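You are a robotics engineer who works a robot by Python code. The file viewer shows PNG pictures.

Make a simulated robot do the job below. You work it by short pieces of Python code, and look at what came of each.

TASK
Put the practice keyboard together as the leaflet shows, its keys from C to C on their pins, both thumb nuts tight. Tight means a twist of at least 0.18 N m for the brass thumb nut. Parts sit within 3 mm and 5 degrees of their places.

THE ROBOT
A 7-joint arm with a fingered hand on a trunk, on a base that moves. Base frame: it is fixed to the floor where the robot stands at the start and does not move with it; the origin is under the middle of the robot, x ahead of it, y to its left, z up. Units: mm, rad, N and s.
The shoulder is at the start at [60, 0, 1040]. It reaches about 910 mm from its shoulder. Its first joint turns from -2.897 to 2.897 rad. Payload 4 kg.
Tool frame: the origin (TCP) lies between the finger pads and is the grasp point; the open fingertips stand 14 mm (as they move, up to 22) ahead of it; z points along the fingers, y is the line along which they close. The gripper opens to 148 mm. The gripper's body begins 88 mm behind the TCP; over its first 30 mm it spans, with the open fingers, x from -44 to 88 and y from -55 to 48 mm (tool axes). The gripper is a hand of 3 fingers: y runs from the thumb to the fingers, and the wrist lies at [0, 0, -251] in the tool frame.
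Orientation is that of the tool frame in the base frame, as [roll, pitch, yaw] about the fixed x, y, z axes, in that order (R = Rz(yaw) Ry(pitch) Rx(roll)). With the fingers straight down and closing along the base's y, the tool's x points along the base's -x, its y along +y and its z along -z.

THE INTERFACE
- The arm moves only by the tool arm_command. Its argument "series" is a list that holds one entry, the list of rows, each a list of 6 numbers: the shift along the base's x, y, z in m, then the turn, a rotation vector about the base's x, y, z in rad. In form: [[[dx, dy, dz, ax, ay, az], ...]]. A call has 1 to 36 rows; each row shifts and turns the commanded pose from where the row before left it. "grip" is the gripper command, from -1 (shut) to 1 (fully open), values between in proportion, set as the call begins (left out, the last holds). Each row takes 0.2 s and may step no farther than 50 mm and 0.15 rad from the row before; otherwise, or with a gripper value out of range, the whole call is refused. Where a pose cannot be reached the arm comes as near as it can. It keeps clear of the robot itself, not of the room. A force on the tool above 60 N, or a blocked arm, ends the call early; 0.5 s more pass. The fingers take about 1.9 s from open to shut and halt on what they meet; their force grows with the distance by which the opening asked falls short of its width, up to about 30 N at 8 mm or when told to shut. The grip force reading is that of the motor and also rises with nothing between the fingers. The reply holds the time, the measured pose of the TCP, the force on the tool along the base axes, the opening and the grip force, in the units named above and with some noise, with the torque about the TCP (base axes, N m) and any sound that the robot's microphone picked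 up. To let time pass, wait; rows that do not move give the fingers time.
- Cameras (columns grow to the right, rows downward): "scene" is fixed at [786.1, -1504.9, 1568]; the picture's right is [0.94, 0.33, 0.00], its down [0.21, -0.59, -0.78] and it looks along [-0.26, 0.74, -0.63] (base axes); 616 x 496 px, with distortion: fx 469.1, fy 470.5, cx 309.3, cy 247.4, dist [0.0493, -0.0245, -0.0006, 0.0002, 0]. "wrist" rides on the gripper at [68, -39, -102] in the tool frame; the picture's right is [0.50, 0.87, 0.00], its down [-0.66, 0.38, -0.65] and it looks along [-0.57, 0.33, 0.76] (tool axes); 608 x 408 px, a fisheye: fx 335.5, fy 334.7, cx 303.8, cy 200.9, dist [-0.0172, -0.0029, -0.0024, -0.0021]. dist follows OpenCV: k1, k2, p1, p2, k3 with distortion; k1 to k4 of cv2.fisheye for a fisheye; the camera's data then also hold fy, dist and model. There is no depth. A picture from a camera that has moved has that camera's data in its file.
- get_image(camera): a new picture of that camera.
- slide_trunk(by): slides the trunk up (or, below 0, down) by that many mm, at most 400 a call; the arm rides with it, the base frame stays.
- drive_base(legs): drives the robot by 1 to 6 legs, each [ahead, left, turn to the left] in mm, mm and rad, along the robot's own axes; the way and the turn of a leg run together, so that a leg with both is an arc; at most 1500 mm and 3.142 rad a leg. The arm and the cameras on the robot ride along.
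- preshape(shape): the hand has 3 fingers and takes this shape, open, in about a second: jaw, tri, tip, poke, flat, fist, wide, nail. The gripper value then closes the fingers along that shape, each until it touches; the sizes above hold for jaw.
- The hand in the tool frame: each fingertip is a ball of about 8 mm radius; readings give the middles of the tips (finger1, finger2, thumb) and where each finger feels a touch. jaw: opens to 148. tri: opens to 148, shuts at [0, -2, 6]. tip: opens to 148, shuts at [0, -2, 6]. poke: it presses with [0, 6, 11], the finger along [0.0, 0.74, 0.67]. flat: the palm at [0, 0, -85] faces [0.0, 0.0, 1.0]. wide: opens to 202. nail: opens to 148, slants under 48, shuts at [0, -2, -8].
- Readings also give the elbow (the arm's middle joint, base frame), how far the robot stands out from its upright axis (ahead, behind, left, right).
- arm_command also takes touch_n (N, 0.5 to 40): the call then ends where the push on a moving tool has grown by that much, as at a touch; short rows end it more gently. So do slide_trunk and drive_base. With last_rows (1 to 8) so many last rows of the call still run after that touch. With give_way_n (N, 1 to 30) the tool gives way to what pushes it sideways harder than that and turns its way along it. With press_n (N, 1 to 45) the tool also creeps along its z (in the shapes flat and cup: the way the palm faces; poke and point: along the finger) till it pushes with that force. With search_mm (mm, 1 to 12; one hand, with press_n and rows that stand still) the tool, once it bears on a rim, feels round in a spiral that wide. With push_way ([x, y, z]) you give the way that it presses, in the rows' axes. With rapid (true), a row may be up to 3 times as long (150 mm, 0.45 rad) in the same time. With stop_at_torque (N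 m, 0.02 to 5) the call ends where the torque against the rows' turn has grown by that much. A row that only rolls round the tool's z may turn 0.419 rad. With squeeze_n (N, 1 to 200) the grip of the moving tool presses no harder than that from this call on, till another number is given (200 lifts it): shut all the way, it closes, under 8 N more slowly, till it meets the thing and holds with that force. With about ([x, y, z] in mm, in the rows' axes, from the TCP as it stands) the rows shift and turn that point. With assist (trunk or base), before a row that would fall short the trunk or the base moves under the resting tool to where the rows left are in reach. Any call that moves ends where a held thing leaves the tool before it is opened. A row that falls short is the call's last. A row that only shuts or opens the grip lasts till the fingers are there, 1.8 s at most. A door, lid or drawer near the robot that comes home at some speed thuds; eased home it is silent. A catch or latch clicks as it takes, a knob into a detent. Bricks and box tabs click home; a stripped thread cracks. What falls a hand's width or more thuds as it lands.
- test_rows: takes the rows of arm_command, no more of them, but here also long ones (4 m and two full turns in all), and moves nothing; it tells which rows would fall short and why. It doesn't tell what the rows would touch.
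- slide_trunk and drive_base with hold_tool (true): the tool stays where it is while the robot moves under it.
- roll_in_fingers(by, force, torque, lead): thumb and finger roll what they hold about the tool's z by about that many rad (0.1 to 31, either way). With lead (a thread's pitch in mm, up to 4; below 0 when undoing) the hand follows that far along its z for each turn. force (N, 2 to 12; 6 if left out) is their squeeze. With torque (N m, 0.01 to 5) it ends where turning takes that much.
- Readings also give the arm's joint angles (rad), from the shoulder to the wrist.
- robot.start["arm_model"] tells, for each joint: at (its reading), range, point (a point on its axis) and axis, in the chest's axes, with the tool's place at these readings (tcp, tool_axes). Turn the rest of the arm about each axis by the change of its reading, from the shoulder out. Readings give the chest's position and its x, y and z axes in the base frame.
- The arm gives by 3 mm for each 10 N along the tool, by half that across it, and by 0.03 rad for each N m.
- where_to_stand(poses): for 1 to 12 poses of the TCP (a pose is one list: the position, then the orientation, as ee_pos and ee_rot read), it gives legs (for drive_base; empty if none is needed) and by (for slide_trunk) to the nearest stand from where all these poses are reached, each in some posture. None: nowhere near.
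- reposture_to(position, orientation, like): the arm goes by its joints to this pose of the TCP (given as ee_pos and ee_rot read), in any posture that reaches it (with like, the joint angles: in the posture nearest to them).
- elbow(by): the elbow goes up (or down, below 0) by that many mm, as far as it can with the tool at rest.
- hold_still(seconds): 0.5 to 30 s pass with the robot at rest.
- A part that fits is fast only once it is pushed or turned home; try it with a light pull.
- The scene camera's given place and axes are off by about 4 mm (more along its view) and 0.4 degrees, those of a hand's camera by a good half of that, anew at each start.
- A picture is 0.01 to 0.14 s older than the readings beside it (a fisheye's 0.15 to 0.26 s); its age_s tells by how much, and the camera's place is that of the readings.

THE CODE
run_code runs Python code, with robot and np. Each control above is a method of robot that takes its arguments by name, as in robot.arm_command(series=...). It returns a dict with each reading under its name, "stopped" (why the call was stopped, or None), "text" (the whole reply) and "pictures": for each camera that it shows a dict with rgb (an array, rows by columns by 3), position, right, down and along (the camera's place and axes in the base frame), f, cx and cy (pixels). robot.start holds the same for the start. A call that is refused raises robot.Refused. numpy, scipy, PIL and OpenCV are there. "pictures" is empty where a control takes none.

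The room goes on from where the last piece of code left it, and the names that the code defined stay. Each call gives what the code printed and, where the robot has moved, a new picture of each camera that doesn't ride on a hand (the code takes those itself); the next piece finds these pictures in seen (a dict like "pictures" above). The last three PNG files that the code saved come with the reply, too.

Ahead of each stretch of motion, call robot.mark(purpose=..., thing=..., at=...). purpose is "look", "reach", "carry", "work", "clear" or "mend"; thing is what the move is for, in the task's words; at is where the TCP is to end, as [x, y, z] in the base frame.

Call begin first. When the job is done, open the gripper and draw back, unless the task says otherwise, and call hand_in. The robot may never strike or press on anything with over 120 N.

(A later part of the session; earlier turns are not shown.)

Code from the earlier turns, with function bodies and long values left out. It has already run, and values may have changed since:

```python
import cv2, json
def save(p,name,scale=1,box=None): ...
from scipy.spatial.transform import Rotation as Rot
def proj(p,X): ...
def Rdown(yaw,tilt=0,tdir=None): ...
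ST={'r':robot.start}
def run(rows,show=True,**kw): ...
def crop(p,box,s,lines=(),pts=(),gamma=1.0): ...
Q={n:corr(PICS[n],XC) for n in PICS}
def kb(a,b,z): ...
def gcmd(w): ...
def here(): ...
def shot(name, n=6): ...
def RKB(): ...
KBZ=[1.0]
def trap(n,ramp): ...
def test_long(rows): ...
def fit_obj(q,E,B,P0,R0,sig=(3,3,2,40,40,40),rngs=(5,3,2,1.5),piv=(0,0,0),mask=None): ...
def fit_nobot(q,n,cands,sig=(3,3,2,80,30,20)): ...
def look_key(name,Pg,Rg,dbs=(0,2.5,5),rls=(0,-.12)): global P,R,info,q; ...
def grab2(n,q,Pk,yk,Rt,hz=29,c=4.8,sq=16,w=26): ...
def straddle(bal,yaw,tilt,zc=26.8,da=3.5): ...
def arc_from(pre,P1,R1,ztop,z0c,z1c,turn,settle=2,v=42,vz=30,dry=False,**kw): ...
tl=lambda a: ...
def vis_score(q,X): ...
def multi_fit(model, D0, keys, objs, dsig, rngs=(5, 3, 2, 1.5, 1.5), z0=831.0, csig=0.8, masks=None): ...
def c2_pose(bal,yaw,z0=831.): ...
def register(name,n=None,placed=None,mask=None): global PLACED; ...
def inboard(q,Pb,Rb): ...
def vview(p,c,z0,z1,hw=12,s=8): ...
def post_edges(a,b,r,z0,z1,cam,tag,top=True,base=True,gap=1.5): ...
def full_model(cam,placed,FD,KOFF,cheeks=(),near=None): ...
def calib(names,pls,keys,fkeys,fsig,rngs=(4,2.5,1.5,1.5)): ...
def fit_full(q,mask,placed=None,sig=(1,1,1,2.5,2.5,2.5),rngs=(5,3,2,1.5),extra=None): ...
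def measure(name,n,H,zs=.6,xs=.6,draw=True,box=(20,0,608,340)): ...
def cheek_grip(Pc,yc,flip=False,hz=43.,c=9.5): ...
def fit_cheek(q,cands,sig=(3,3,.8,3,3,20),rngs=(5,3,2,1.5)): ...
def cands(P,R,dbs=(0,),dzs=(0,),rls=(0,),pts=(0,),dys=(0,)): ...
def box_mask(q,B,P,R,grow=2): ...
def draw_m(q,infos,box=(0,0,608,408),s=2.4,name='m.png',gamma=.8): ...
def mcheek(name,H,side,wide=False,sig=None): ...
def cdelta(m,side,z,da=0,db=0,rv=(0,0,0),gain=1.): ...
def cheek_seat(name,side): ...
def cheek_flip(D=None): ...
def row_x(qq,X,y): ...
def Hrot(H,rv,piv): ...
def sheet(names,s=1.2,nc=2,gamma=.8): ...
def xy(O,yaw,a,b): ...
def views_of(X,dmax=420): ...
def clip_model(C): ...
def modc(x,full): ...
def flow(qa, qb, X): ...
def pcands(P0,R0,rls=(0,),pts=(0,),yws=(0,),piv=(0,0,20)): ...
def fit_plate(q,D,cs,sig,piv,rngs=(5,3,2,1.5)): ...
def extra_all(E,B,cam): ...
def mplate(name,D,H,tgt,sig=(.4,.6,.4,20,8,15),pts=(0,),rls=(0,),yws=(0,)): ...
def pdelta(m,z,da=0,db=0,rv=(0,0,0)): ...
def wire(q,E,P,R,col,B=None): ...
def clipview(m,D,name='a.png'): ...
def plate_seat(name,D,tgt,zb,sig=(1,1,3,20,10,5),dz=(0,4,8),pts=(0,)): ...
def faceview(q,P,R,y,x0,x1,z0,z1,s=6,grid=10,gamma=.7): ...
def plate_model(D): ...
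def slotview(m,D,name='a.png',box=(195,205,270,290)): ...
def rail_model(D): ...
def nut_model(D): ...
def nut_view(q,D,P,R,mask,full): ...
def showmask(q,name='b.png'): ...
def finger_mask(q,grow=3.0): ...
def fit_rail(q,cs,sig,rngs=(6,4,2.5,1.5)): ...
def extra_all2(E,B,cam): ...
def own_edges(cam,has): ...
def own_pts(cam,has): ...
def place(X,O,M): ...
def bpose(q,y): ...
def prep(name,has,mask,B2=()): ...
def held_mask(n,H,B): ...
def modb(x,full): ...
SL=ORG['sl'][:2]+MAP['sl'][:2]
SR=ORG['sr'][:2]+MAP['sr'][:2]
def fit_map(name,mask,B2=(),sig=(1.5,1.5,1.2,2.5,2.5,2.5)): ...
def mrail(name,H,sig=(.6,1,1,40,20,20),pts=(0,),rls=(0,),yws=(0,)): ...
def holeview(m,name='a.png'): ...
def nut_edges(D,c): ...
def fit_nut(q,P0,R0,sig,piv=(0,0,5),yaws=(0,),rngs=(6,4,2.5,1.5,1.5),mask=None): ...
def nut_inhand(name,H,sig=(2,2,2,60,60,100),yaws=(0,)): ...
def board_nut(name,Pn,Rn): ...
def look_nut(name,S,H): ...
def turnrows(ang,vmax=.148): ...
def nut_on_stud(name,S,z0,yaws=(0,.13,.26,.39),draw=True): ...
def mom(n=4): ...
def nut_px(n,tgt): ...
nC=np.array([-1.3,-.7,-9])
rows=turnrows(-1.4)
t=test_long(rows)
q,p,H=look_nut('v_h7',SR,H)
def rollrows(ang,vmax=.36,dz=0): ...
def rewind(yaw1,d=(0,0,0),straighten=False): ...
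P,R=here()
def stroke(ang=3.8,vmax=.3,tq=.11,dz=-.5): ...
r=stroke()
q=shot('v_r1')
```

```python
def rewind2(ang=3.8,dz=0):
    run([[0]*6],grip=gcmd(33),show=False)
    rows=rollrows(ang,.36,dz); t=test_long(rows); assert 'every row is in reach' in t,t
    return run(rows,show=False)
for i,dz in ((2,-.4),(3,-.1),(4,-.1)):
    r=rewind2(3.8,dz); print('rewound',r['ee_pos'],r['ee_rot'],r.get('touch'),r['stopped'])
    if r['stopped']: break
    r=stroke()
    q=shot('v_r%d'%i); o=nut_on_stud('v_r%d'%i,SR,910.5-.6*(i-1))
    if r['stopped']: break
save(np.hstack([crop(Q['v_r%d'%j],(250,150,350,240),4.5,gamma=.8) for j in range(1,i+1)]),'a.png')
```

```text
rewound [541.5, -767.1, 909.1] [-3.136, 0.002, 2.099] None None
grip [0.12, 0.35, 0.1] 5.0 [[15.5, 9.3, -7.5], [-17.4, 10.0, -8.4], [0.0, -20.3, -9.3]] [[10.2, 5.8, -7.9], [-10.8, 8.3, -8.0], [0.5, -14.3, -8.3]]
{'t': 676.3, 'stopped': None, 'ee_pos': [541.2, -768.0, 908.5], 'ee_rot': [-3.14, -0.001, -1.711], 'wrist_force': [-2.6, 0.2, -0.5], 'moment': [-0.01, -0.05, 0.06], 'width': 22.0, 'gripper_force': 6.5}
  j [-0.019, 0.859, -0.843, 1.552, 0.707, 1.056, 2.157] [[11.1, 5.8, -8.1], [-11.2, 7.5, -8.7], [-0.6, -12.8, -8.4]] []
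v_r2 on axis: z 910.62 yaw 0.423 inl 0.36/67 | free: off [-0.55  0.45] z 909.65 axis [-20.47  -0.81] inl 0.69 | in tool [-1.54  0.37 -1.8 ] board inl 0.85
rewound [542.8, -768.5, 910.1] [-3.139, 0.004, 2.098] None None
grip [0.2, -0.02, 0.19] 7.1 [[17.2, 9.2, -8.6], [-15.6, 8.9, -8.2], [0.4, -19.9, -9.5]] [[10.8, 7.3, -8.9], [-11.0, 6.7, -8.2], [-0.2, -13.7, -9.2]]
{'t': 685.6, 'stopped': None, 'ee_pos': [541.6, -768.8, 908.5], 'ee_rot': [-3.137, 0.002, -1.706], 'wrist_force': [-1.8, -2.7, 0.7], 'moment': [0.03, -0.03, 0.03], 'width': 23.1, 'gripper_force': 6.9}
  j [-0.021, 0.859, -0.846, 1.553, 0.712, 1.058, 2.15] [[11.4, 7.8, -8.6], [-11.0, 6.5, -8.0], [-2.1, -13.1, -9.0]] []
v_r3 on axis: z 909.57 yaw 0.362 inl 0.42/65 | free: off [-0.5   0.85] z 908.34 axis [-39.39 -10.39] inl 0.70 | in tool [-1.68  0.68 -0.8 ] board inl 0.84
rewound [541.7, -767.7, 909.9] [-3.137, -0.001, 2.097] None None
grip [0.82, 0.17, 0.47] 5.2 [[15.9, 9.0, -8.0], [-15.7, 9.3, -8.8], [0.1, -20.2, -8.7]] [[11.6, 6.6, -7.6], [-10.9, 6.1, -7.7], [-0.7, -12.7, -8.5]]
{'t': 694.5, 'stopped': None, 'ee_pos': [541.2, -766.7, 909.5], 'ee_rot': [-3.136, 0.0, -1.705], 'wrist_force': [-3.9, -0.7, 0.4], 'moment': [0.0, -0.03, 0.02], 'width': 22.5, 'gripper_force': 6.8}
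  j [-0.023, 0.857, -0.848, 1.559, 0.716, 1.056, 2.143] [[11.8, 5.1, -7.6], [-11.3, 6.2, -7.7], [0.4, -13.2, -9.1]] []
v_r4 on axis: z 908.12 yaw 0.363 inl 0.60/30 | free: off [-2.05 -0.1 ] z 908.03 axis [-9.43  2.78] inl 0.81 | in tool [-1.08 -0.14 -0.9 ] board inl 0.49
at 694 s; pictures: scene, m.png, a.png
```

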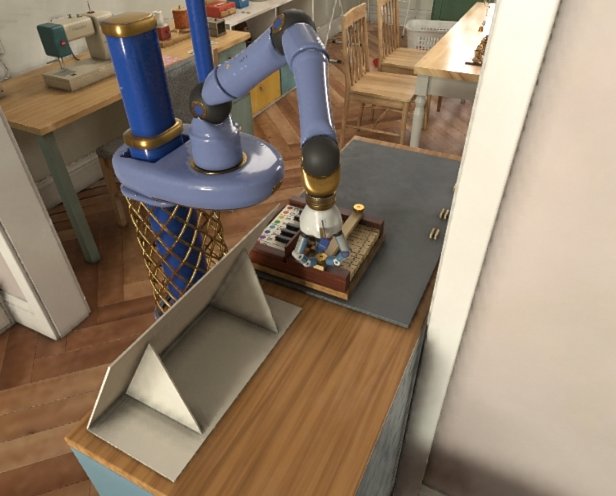

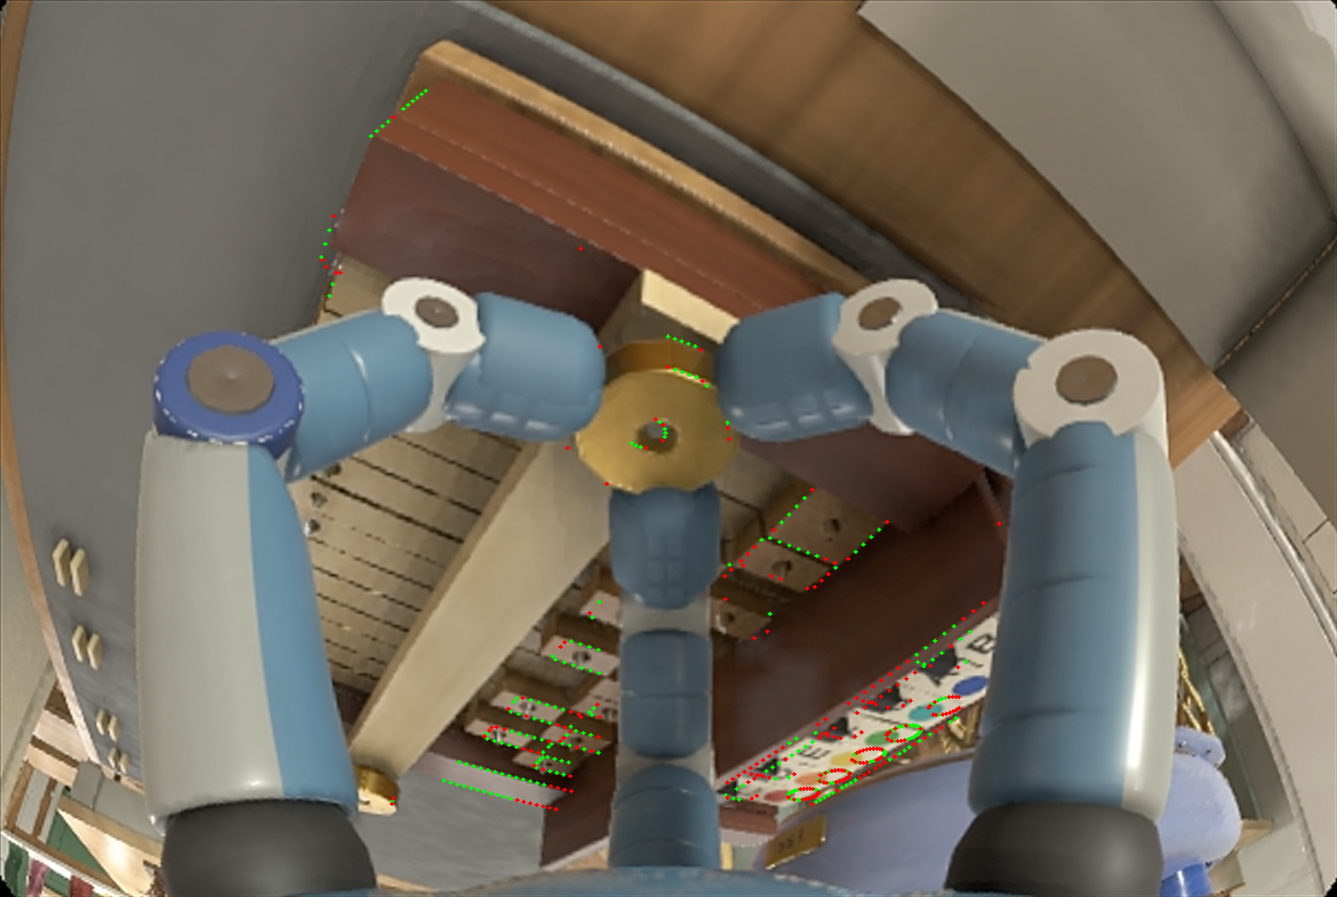

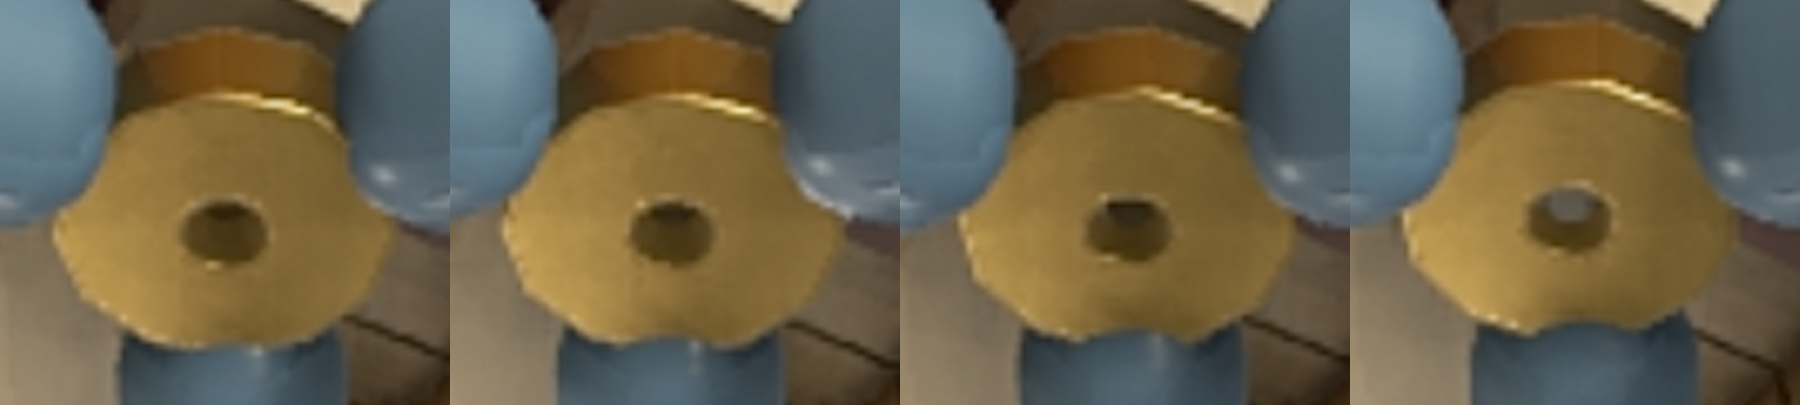

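```python
def rewind3(ang,d):
    run([[0]*6],grip=gcmd(33),show=False)
    rows=[list(np.r_[np.array(d)/1000,0,0,.1])]+rollrows(ang-.1,.36); t=test_long(rows); assert 'every row is in reach' in t,t
    return run(rows,show=False)
def stroke(ang=3.8,vmax=.3,tq=.11):
    r=run([[0]*6]*2,grip=-1,squeeze_n=7,show=False); print('grip',r['ee_pos'],r['mean force'],r['gripper_force'],r['fingertips'],r.get('touch'))
    rows=rollrows(-ang,vmax)+[[0]*6]; t=test_long(rows); assert 'every row is in reach' in t,t
    r=run(rows,stop_at_torque=tq); print('  j',r['joint angles'],r.get('touch'),[l for l in r['text'].split('\n') if 'sound' in l or 'click' in l or 'crack' in l]); return r
r=rewind3(3.8,(-.5,-.1,-2.2)); print('rewound',r['ee_pos'],r['ee_rot'],r.get('touch'),r['stopped'])
r=stroke()
q=shot('v_r5'); o=nut_on_stud('v_r5',SR,908)
save(np.hstack([crop(Q[n],(250,150,350,240),6,gamma=.8) for n in ('v_r4','v_r5','u_t2')]),'a.png')
```

```text
rewound [540.6, -767.5, 908.6] [-3.133, 0.0, 2.1] None None
grip [540.6, -767.5, 905.9] [0.58, 0.14, 0.18] 4.6 [[16.6, 8.7, -8.4], [-16.4, 9.8, -7.8], [-0.1, -19.1, -9.2]] [[11.3, 5.1, -8.2], [-11.8, 6.1, -7.8], [-0.2, -12.9, -9.5]]
{'t': 703.2, 'stopped': None, 'ee_pos': [540.1, -767.4, 905.9], 'ee_rot': [-3.136, 0.0, -1.705], 'wrist_force': [-1.0, 1.1, 0.6], 'moment': [-0.02, -0.03, 0.03], 'width': 22.2, 'gripper_force': 7.2}
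  j [-0.024, 0.86, -0.85, 1.562, 0.721, 1.049, 2.142] [[10.3, 4.7, -7.3], [-11.3, 6.5, -8.4], [0.6, -12.6, -9.0]] []
v_r5 on axis: z 909.07 yaw 0.030 inl 0.51/65 | free: off [-0.56  0.26] z 907.91 axis [-25.73  -1.31] inl 0.70 | in tool [-0.85 -0.19 -2.65] board inl 0.83
at 703 s; pictures: scene, m.png, a.png
```

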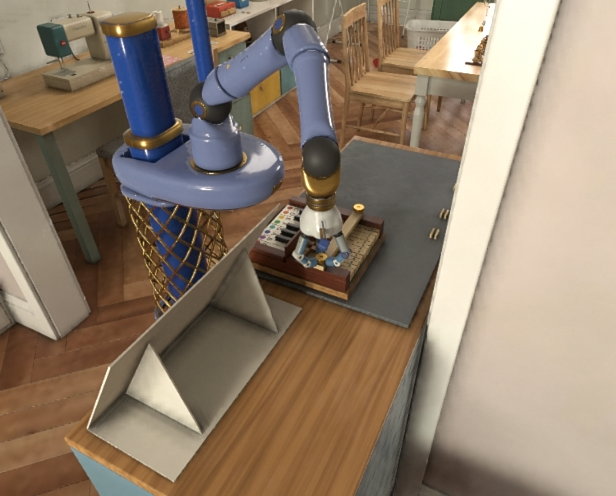

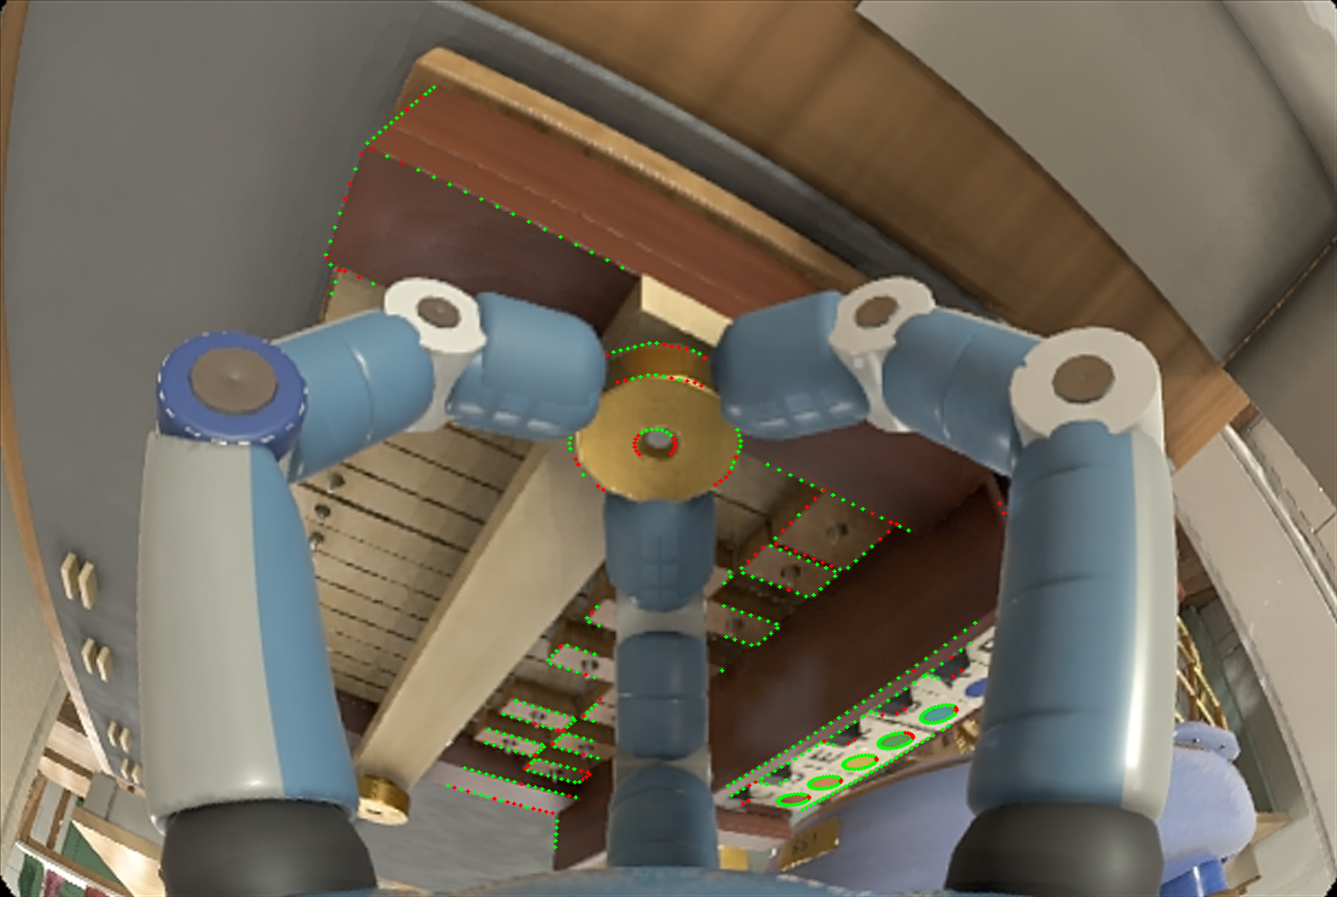

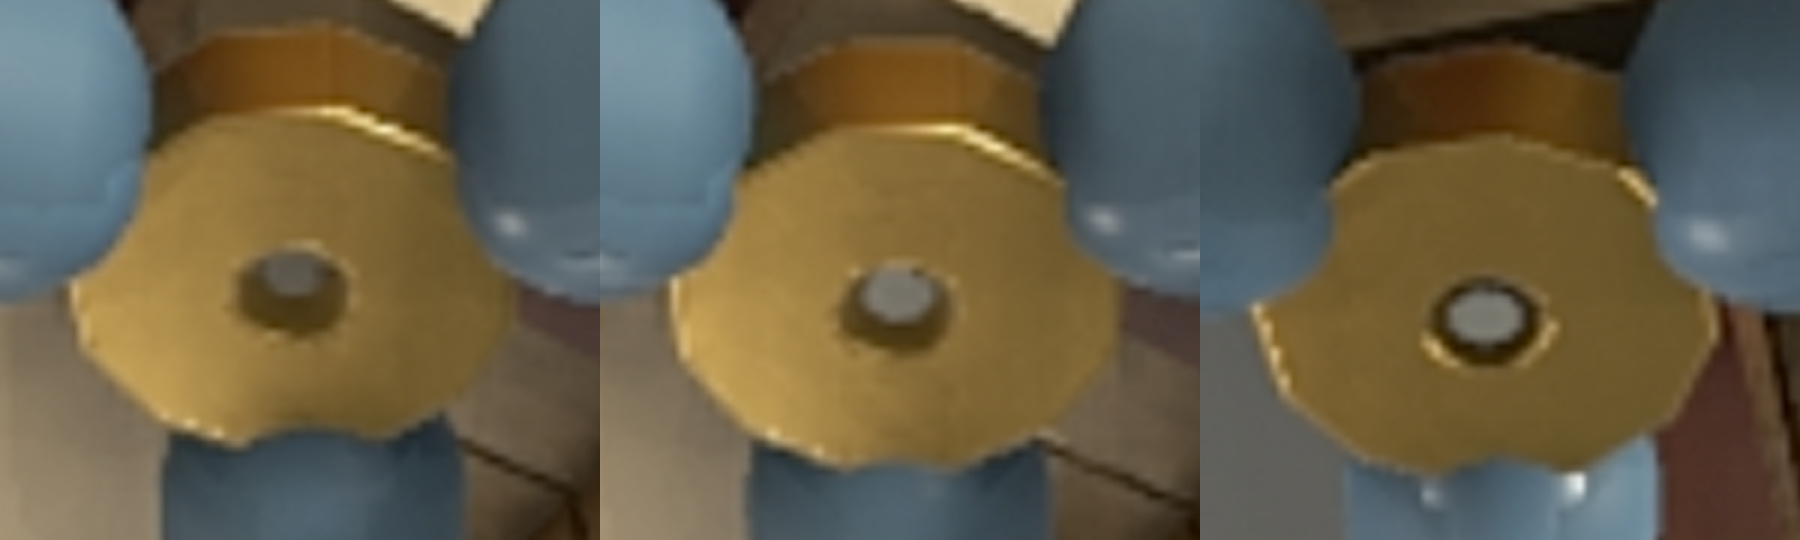

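```python
r=rewind3(3.8,(0,0,-.4)); print('rewound',r['ee_pos'],r['ee_rot'],r.get('touch'),r['stopped'])
r=stroke(vmax=.22,tq=.1)
q=shot('v_r6'); o=nut_on_stud('v_r6',SR,907.5)
save(np.hstack([crop(Q[n],(250,150,350,240),6,gamma=.8) for n in ('v_r5','v_r6','u_t2')]),'a.png')
```

```text
rewound [540.9, -766.6, 907.4] [-3.138, 0.002, 2.095] None None
grip [541.1, -767.3, 907.5] [0.18, 0.02, 0.14] 4.8 [[16.2, 8.4, -7.7], [-16.8, 9.1, -8.0], [0.6, -20.1, -8.8]] [[10.5, 5.5, -7.6], [-11.4, 8.1, -7.9], [2.0, -13.6, -7.6]]
{'t': 713.4, 'stopped': None, 'ee_pos': [540.8, -767.6, 907.5], 'ee_rot': [-3.136, 0.004, -1.704], 'wrist_force': [1.5, -0.7, 0.0], 'moment': [0.0, 0.0, 0.02], 'width': 22.8, 'gripper_force': 5.3}
  j [-0.023, 0.864, -0.852, 1.557, 0.723, 1.056, 2.14] [[9.6, 5.6, -8.3], [-11.1, 9.1, -8.1], [1.0, -13.5, -9.3]] []
v_r6 on axis: z 908.06 yaw 0.147 inl 0.42/59 | free: off [-0.6   0.29] z 907.30 axis [-21.07  -5.34] inl 0.78 | in tool [-1.12  0.46 -2.07] board inl 0.83
at 713 s; pictures: scene, m.png, a.png
```

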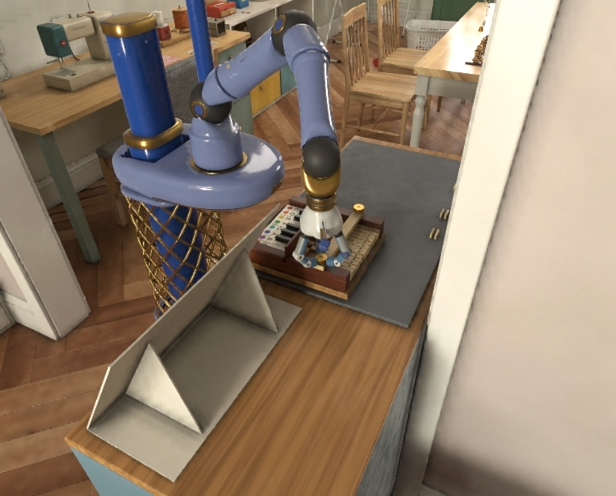

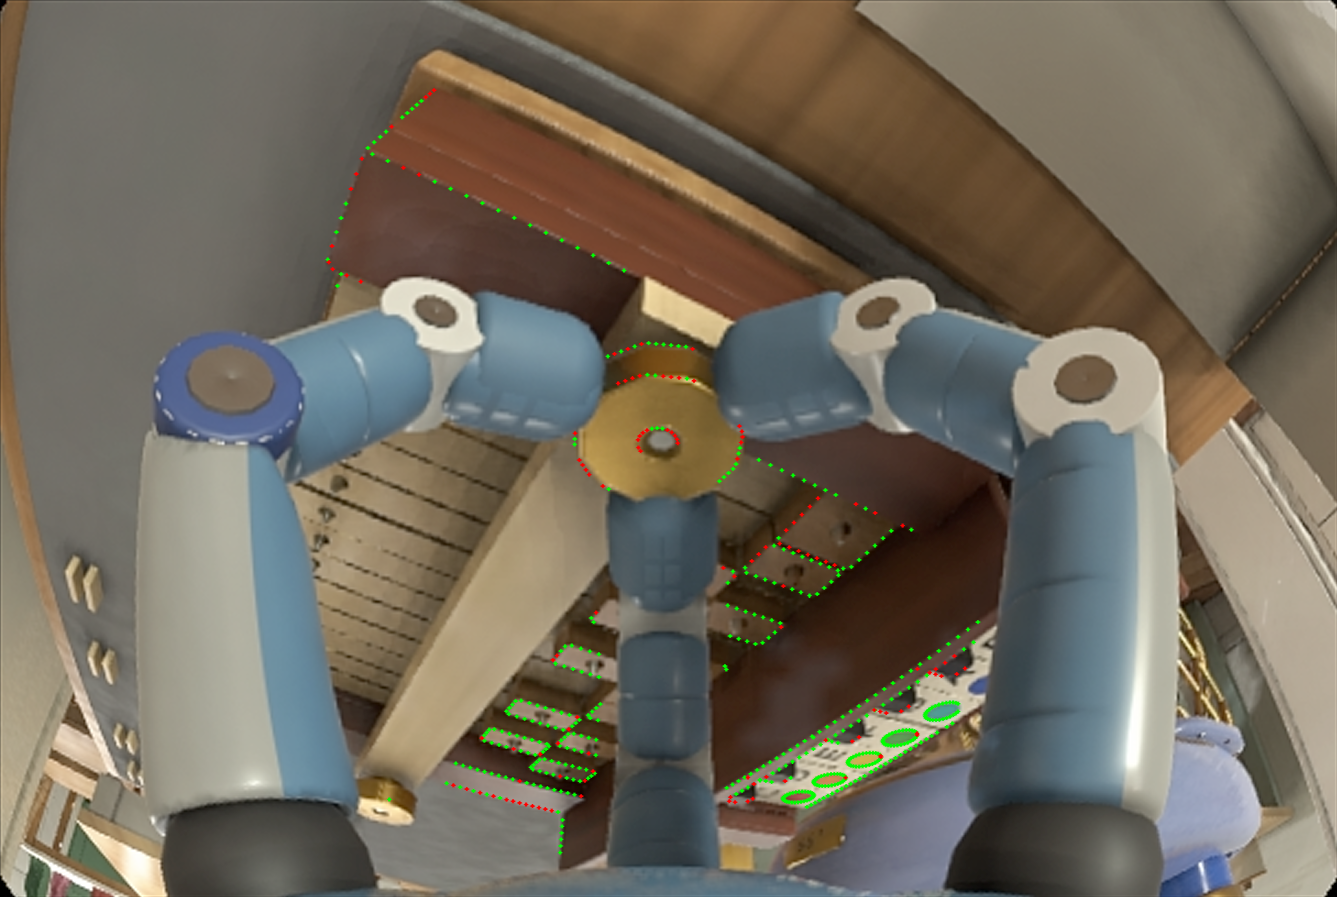

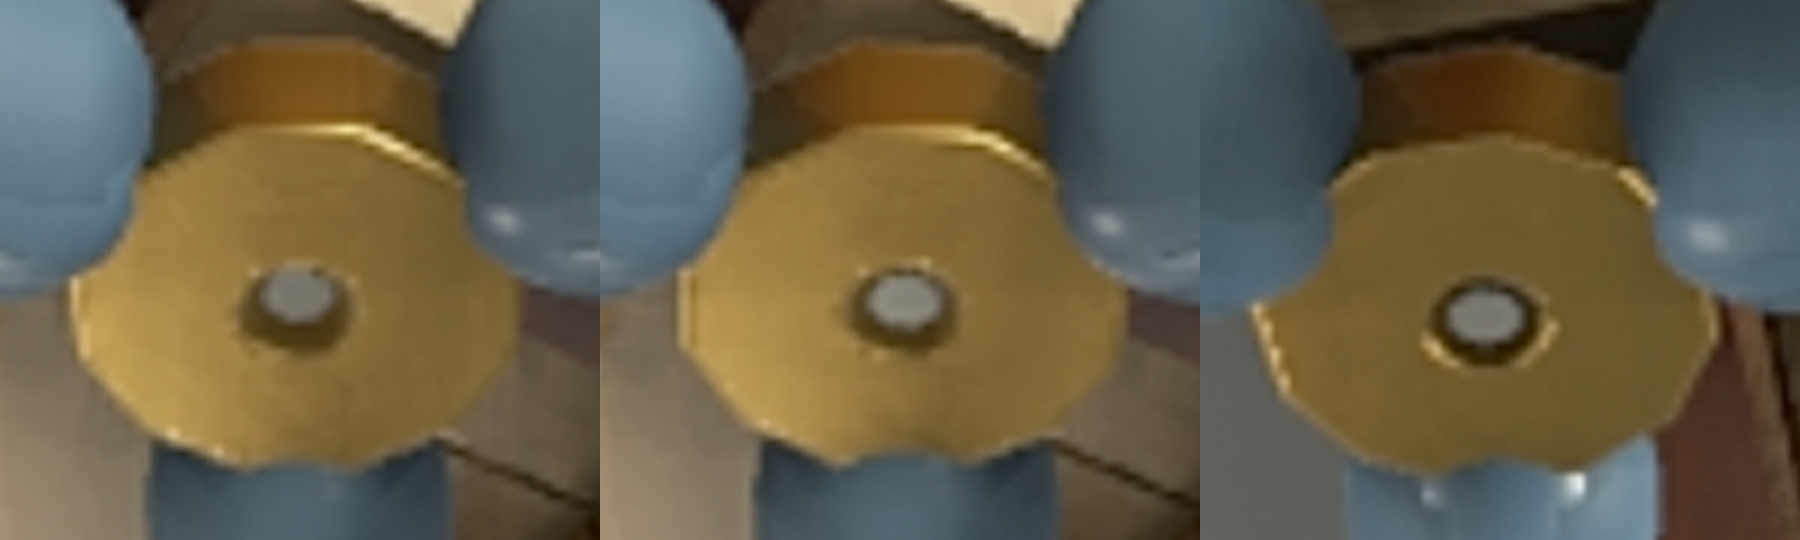

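```python
r=rewind3(3.8,(.2,0,-1.0)); print('rewound',r['ee_pos'],r['ee_rot'],r.get('touch'),r['stopped'])
r=stroke(ang=3.3,vmax=.14,tq=.1)
q=shot('v_r7'); o=nut_on_stud('v_r7',SR,907.3)
save(np.hstack([crop(Q[n],(250,150,350,240),6,gamma=.8) for n in ('v_r6','v_r7','u_t2')]),'a.png')
```

```text
rewound [541.6, -766.7, 905.2] [-3.135, 0.005, 2.094] None None
grip [541.4, -766.7, 904.8] [-0.27, 0.62, -0.04] 7.4 [[16.6, 8.9, -8.7], [-16.6, 9.0, -8.7], [-0.6, -19.1, -8.8]] [[10.8, 7.7, -8.9], [-11.3, 6.3, -8.7], [-0.6, -13.5, -8.6]]
{'t': 725.4, 'stopped': 'stopped in row 24: the torque grew by the amount asked; the commanded pose is now the measured one', 'ee_pos': [541.2, -767.6, 905.9], 'ee_rot': [-3.137, 0.0, -0.977], 'wrist_force': [-0.9, -0.9, -0.1], 'moment': [-0.03, 0.02, 0.13], 'width': 22.4, 'gripper_force': 7.3}
STOPPED stopped in row 24: the torque grew by the amount asked; the commanded pose is now the measured one
  j [0.063, 0.801, -0.702, 1.559, 0.592, 1.002, 1.494] [[10.7, 6.1, -8.8], [-11.9, 5.9, -9.1], [-0.1, -13.6, -9.5]] []
v_r7 on axis: z 908.53 yaw 0.111 inl 0.46/70 | free: off [-0.84  0.05] z 907.52 axis [-15.85  -4.57] inl 0.90 | in tool [-0.51 -0.53 -2.66] board inl 0.87
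at 725 s; pictures: scene, m.png, a.png
```

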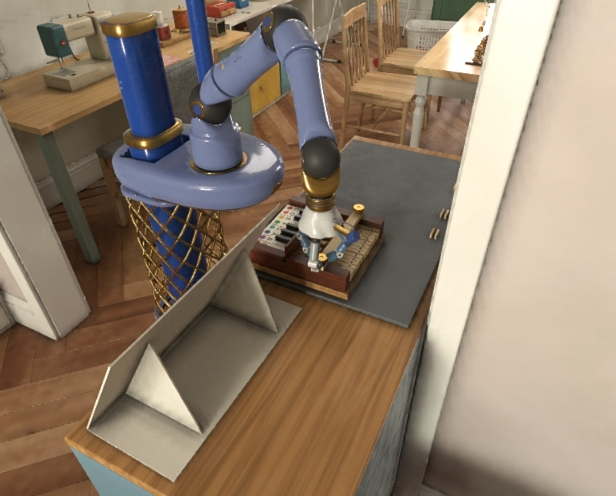

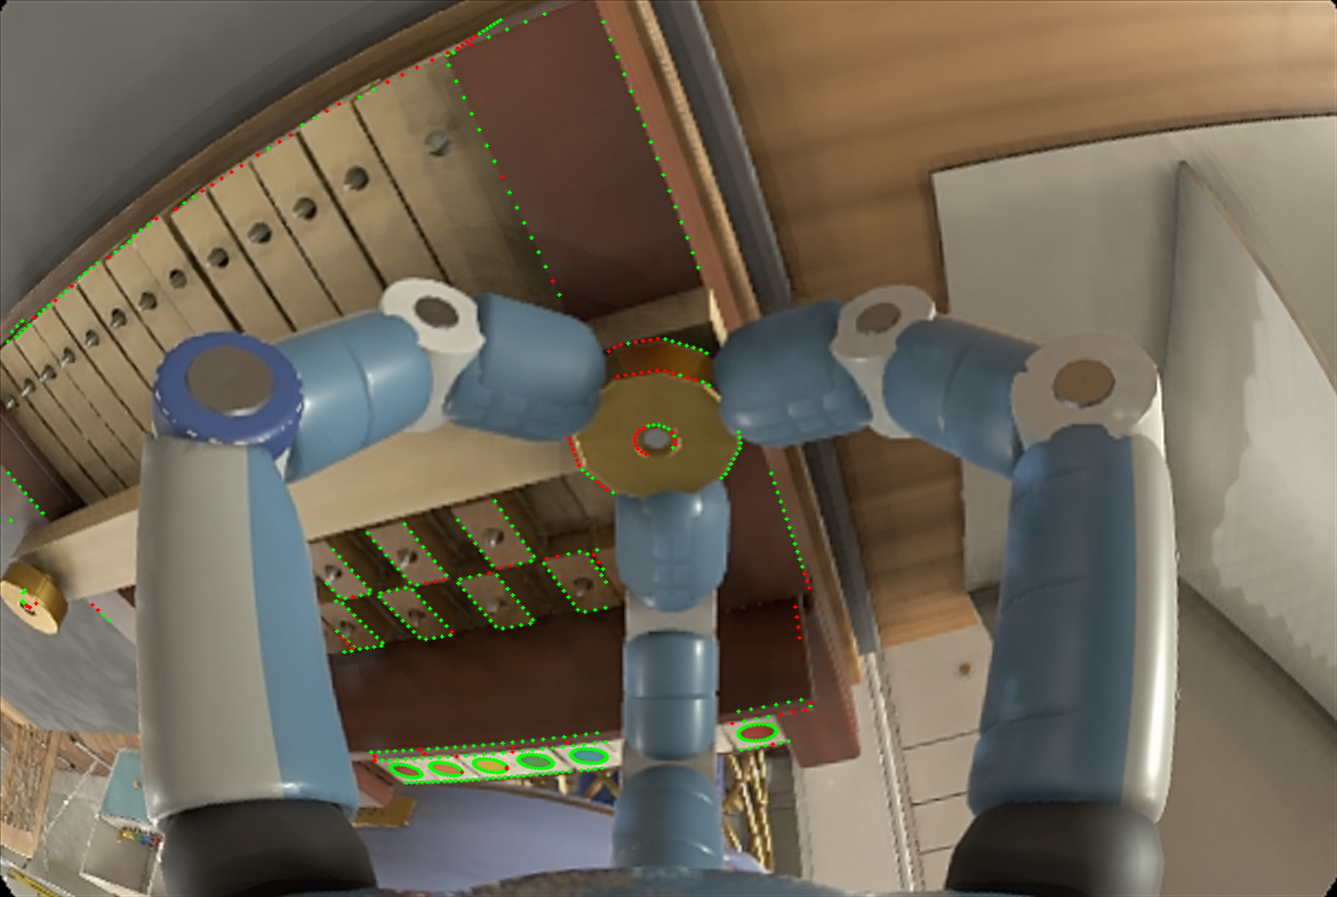

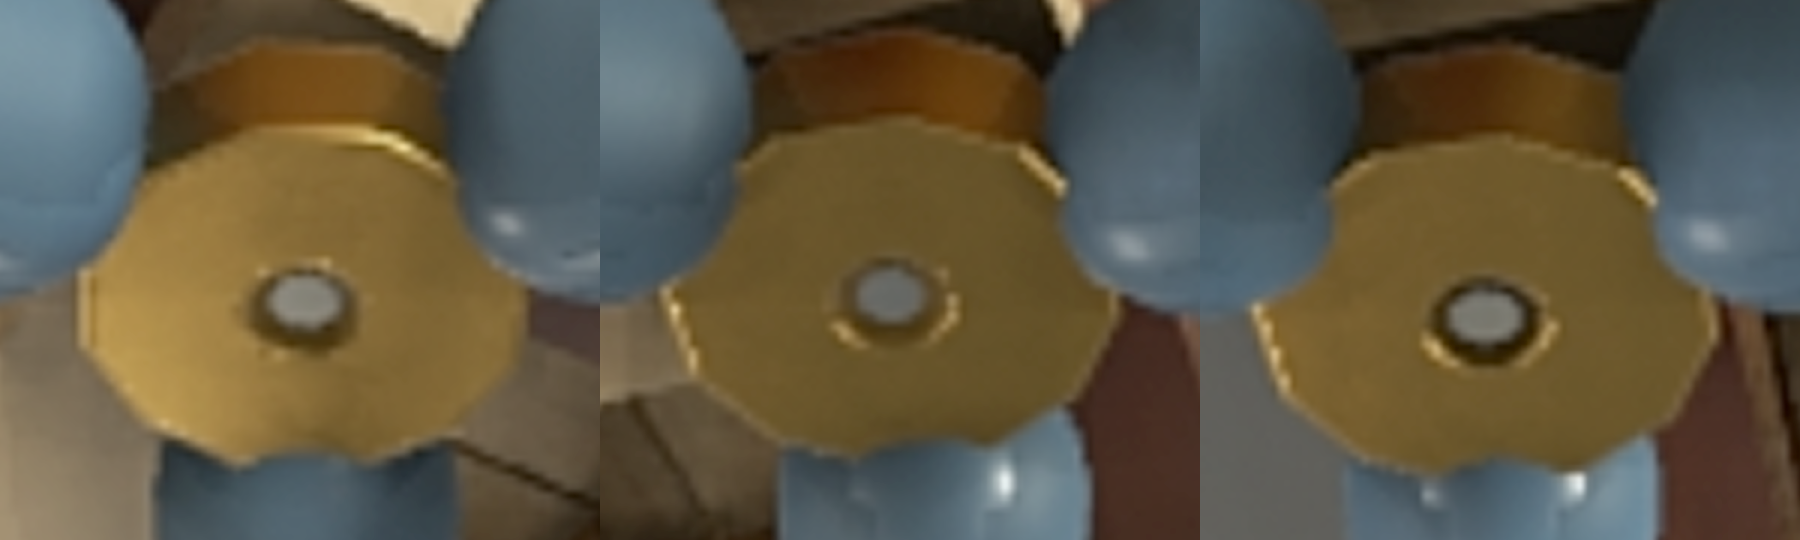

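```python
P,R=here(); y0=R.as_euler('xyz')[2]
robot.mark(purpose="work",thing="tighten the right thumb nut",at=[float(v) for v in P])
r=run([[0]*6]*5,grip=-1,squeeze_n=22); print(r['mean force'],r['fingertips'],r['touch'])
m0=float(np.clip(r['moment'][2],.06,.14))
r=run([[0,0,0,0,0,-.03]]*25,stop_at_torque=round(.28-m0,3))
P,R=here(); print('turned',y0-R.as_euler('xyz')[2])
r=mom(3)
q=shot('v_t1'); o=nut_on_stud('v_t1',SR,907.3)
save(np.hstack([crop(Q[n],(250,150,350,240),6,gamma=.8) for n in ('v_r7','v_t1','u_t2')]),'a.png')
```

```text
{'t': 726.5, 'stopped': None, 'ee_pos': [540.6, -768.2, 907.3], 'ee_rot': [-3.135, 0.0, -0.976], 'wrist_force': [-2.5, -0.9, -0.1], 'moment': [0.04, -0.03, 0.14], 'width': 21.6, 'gripper_force': 21.8}
[-1.4, -1.22, 0.07] [[13.9, 8.5, -8.9], [-13.9, 8.6, -10.0], [-0.6, -19.1, -8.8]] [[10.2, 5.9, -9.4], [-10.7, 6.6, -10.4], [-0.4, -14.7, -10.6]]
{'t': 732.8, 'stopped': 'stopped in row 20: the torque grew by the amount asked; the commanded pose is now the measured one', 'ee_pos': [539.9, -767.1, 905.2], 'ee_rot': [-3.134, -0.003, -1.519], 'wrist_force': [-1.0, 0.1, -0.6], 'moment': [-0.05, 0.02, 0.26], 'width': 20.8, 'gripper_force': 21.9}
STOPPED stopped in row 20: the torque grew by the amount asked; the commanded pose is now the measured one
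turned 0.5428696840322385
[[0.01, 0.02, 0.22], [0.04, 0.02, 0.26], [0.02, 0.02, 0.24]] mean [0.023, 0.02, 0.24] [-0.82, -0.73, 0.35] [[10.8, 5.2, -8.5], [-11.4, 4.8, -8.7], [0.8, -15.5, -9.5]] 22.6
v_t1 on axis: z 907.95 yaw 0.092 inl 0.39/57 | free: off [-0.81  0.14] z 907.09 axis [6.89 3.51] inl 0.83 | in tool [-0.75 -1.22 -2.62] board inl 0.86
at 734 s; pictures: scene, m.png, a.png
```

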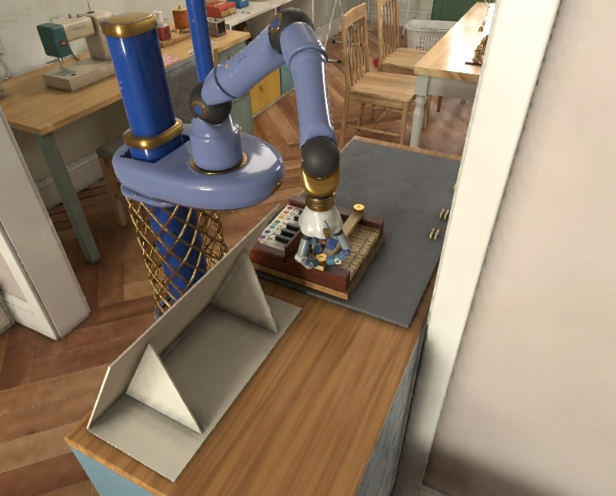

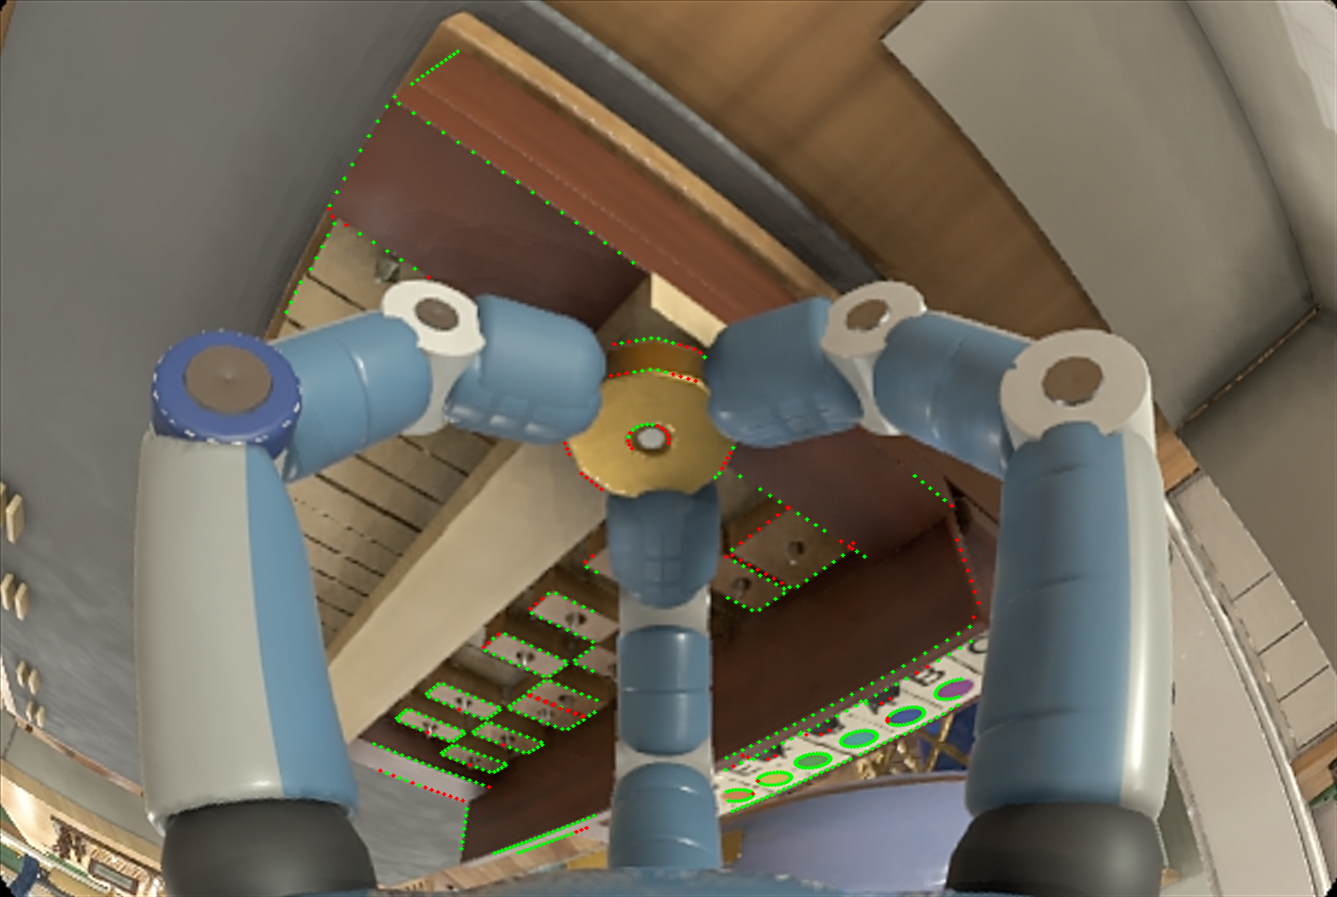

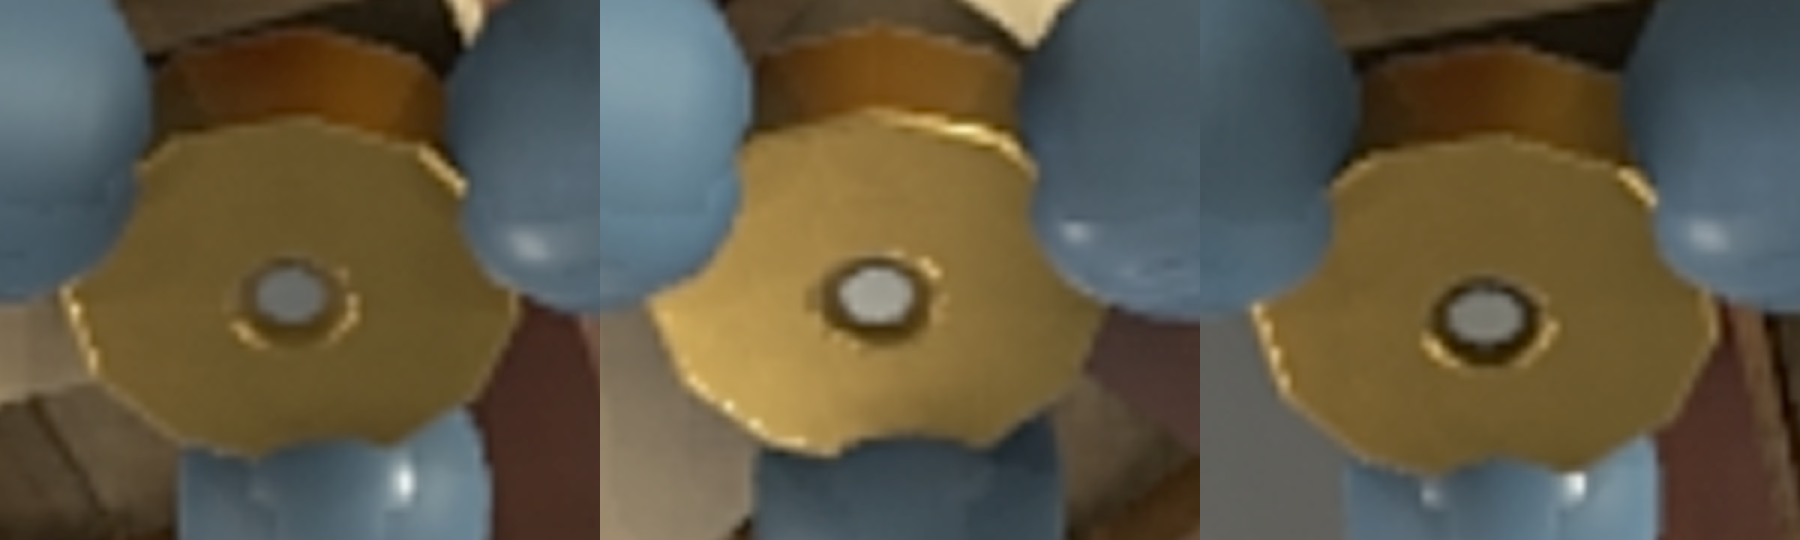

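```python
P,R=here(); y0=R.as_euler('xyz')[2]
r=run([[0,0,0,0,0,-.025]]*5,stop_at_torque=.07); 
P,R=here(); print('turned',y0-R.as_euler('xyz')[2])
r=mom(2); print([l for l in r['text'].split('\n') if 'sound' in l or 'crack' in l])
q=shot('v_t2'); o=nut_on_stud('v_t2',SR,907.3)
```

```text
{'t': 735.9, 'stopped': None, 'ee_pos': [540.8, -767.1, 905.4], 'ee_rot': [-3.14, -0.005, -1.648], 'wrist_force': [2.2, -0.4, -0.6], 'moment': [-0.06, 0.12, 0.15], 'width': 19.8, 'gripper_force': 21.7}
turned 0.12742929495714583
[[-0.03, 0.08, 0.13], [-0.03, 0.13, 0.06]] mean [-0.03, 0.105, 0.095] [2.52, 1.11, -0.14] [[12.4, 4.7, -7.9], [-11.2, 0.5, -9.8], [1.6, -13.9, -8.8]] 21.6
[]
v_t2 on axis: z 907.98 yaw 0.097 inl 0.56/59 | free: off [-0.57  0.43] z 907.07 axis [-4.82 -5.48] inl 0.76 | in tool [-0.07 -0.36 -2.7 ] board inl 0.87
at 737 s; pictures: scene, m.png
```

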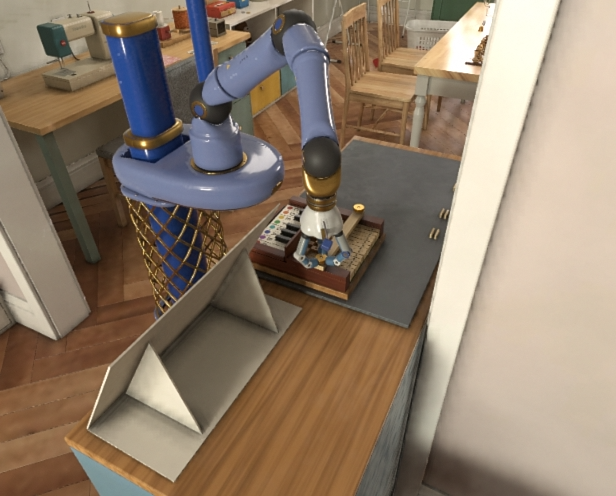

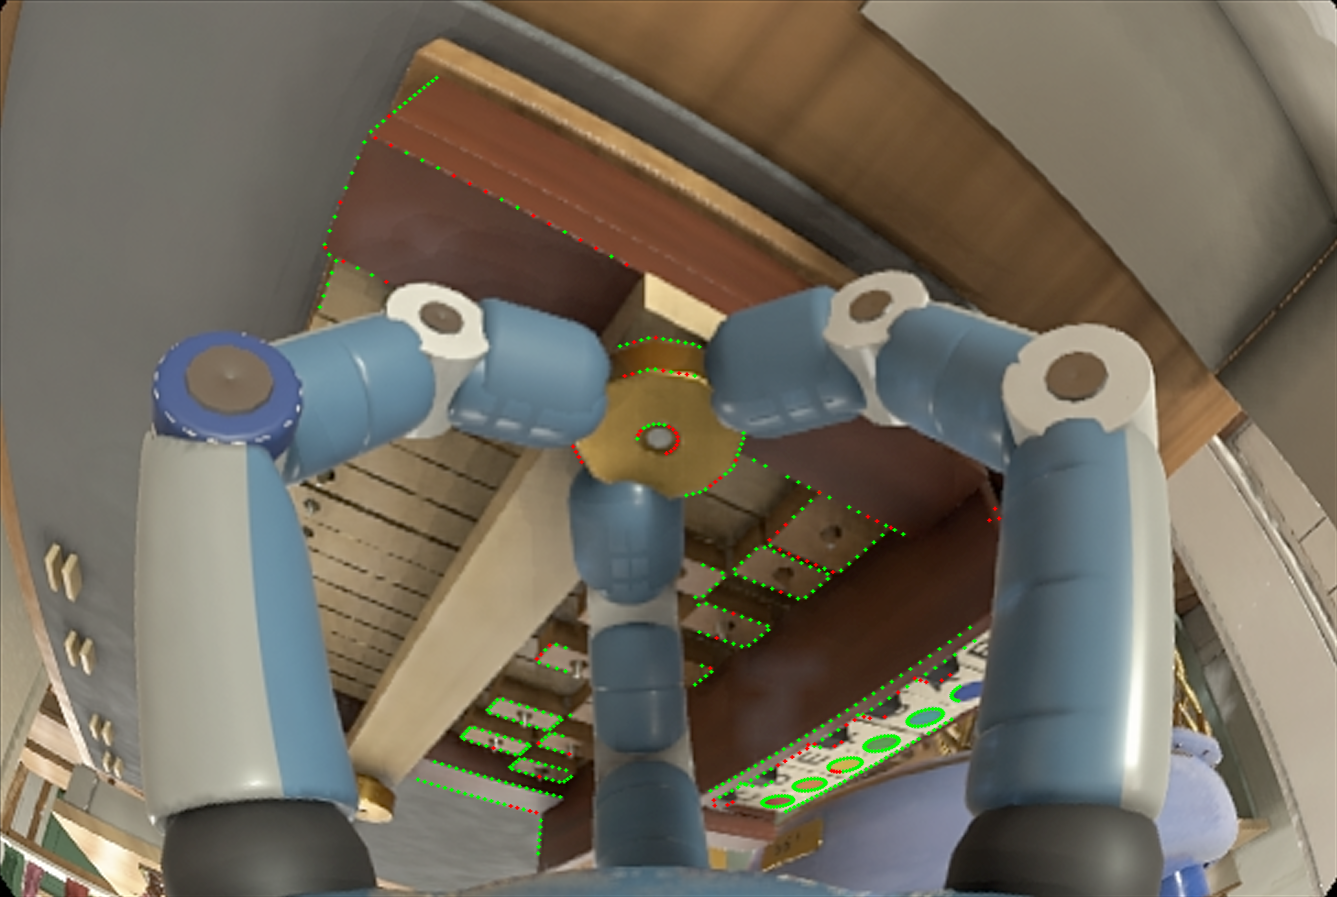

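```python
def topview(name,S,z=917.4,s=9,w=18):
    q=Q[name]; Pb,Rb,info,mask=board_nut(name,kb(S[0],S[1],907.3+KBZ[0]),RKB())
    P0=Pb+Rb.apply([S[0]-.8,S[1],907.4-860]); P,R,ik=fit_nut(q,P0,Rb,(1.5,1.5,1.5,3,3,200),yaws=(0,.13,.26,.39)); yaw=(Rb.inv()*R).as_euler('xyz')[2]%(np.pi/6)
    A,B=np.meshgrid(np.arange(-w,w,1/s),np.arange(w,-w,-1/s)); X=P+Rb.apply(np.c_[A.ravel(),B.ravel(),np.full(A.size,10.)])
    uv=proj(q,X).astype(np.float32).reshape(*A.shape,2); im=cv2.remap(q['rgb'],uv[...,0],uv[...,1],cv2.INTER_CUBIC); im=(255*(im/255.)**.8).astype(np.uint8)
    for k in range(12):
        a=yaw+k*np.pi/6; cv2.circle(im,(int((w+14.6*np.cos(a))*s),int((w-14.6*np.sin(a))*s)),2,(255,0,0),-1)
    cv2.putText(im,'%s %.3f'%(name,yaw),(2,14),0,.5,(255,255,0),1); print(name,'nut yaw %.3f'%yaw,'hand yaw %.3f'%q['R'].as_euler('xyz')[2],'inl %.2f/%d'%(ik['inl'],ik['n'])); return im
save(np.vstack([np.hstack([topview(n,SR) for n in ('v_r6','v_r7','v_t1','v_t2')]),np.hstack([topview(n,SL) for n in ('u_r3','u_t0','u_t1','u_t2')])]),'a.png',scale=1.35)
print(ST['r']['text'])
```

```text
v_r6 nut yaw 0.169 hand yaw -1.704 inl 0.72/68
v_r7 nut yaw 0.138 hand yaw -0.975 inl 0.81/70
v_t1 nut yaw 0.155 hand yaw -1.519 inl 0.83/60
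v_t2 nut yaw 0.114 hand yaw -1.648 inl 0.75/59
u_r3 nut yaw 0.243 hand yaw -0.109 inl 0.79/112
u_t0 nut yaw 0.258 hand yaw -0.109 inl 0.83/59
u_t1 nut yaw 0.287 hand yaw -0.766 inl 0.82/56
u_t2 nut yaw 0.217 hand yaw -0.873 inl 0.88/58
t: 736.9
ee_pos: [540.8, -766.8, 905.6]
ee_rot: [-3.141, -0.004, -1.648]
wrist_force: [1.8, 0.4, -0.6]
mean force: [2.52, 1.11, -0.14]
moment: [-0.03, 0.13, 0.06]
width: 19.6
gripper_force: 21.6
shape: nail
fingertips: [[16.3, 8.1, -8.1], [-15.7, 2.4, -9.9], [0.4, -18.0, -10.0]]
touch: [[12.4, 4.7, -7.9], [-11.2, 0.5, -9.8], [1.6, -13.9, -8.8]]
joint angles: [-0.021, 0.855, -0.84, 1.562, 0.703, 1.045, 2.096]
elbow: [392.0, -513.2, 1294.0]
trunk travel left (down, up): [-527.0, 63.0]
robot x, y, heading: [67.3, -449.9, -0.111]
stands out: [580.0, 319.0, 310.0, 351.0]
chest position: [65.5, -452.6, 1092.5]
chest axes: [[0.9936, -0.1128, -0.0006], [0.1128, 0.9936, 0.0], [0.0006, 0.0, 1.0]]
at 737 s; pictures: a.png
```

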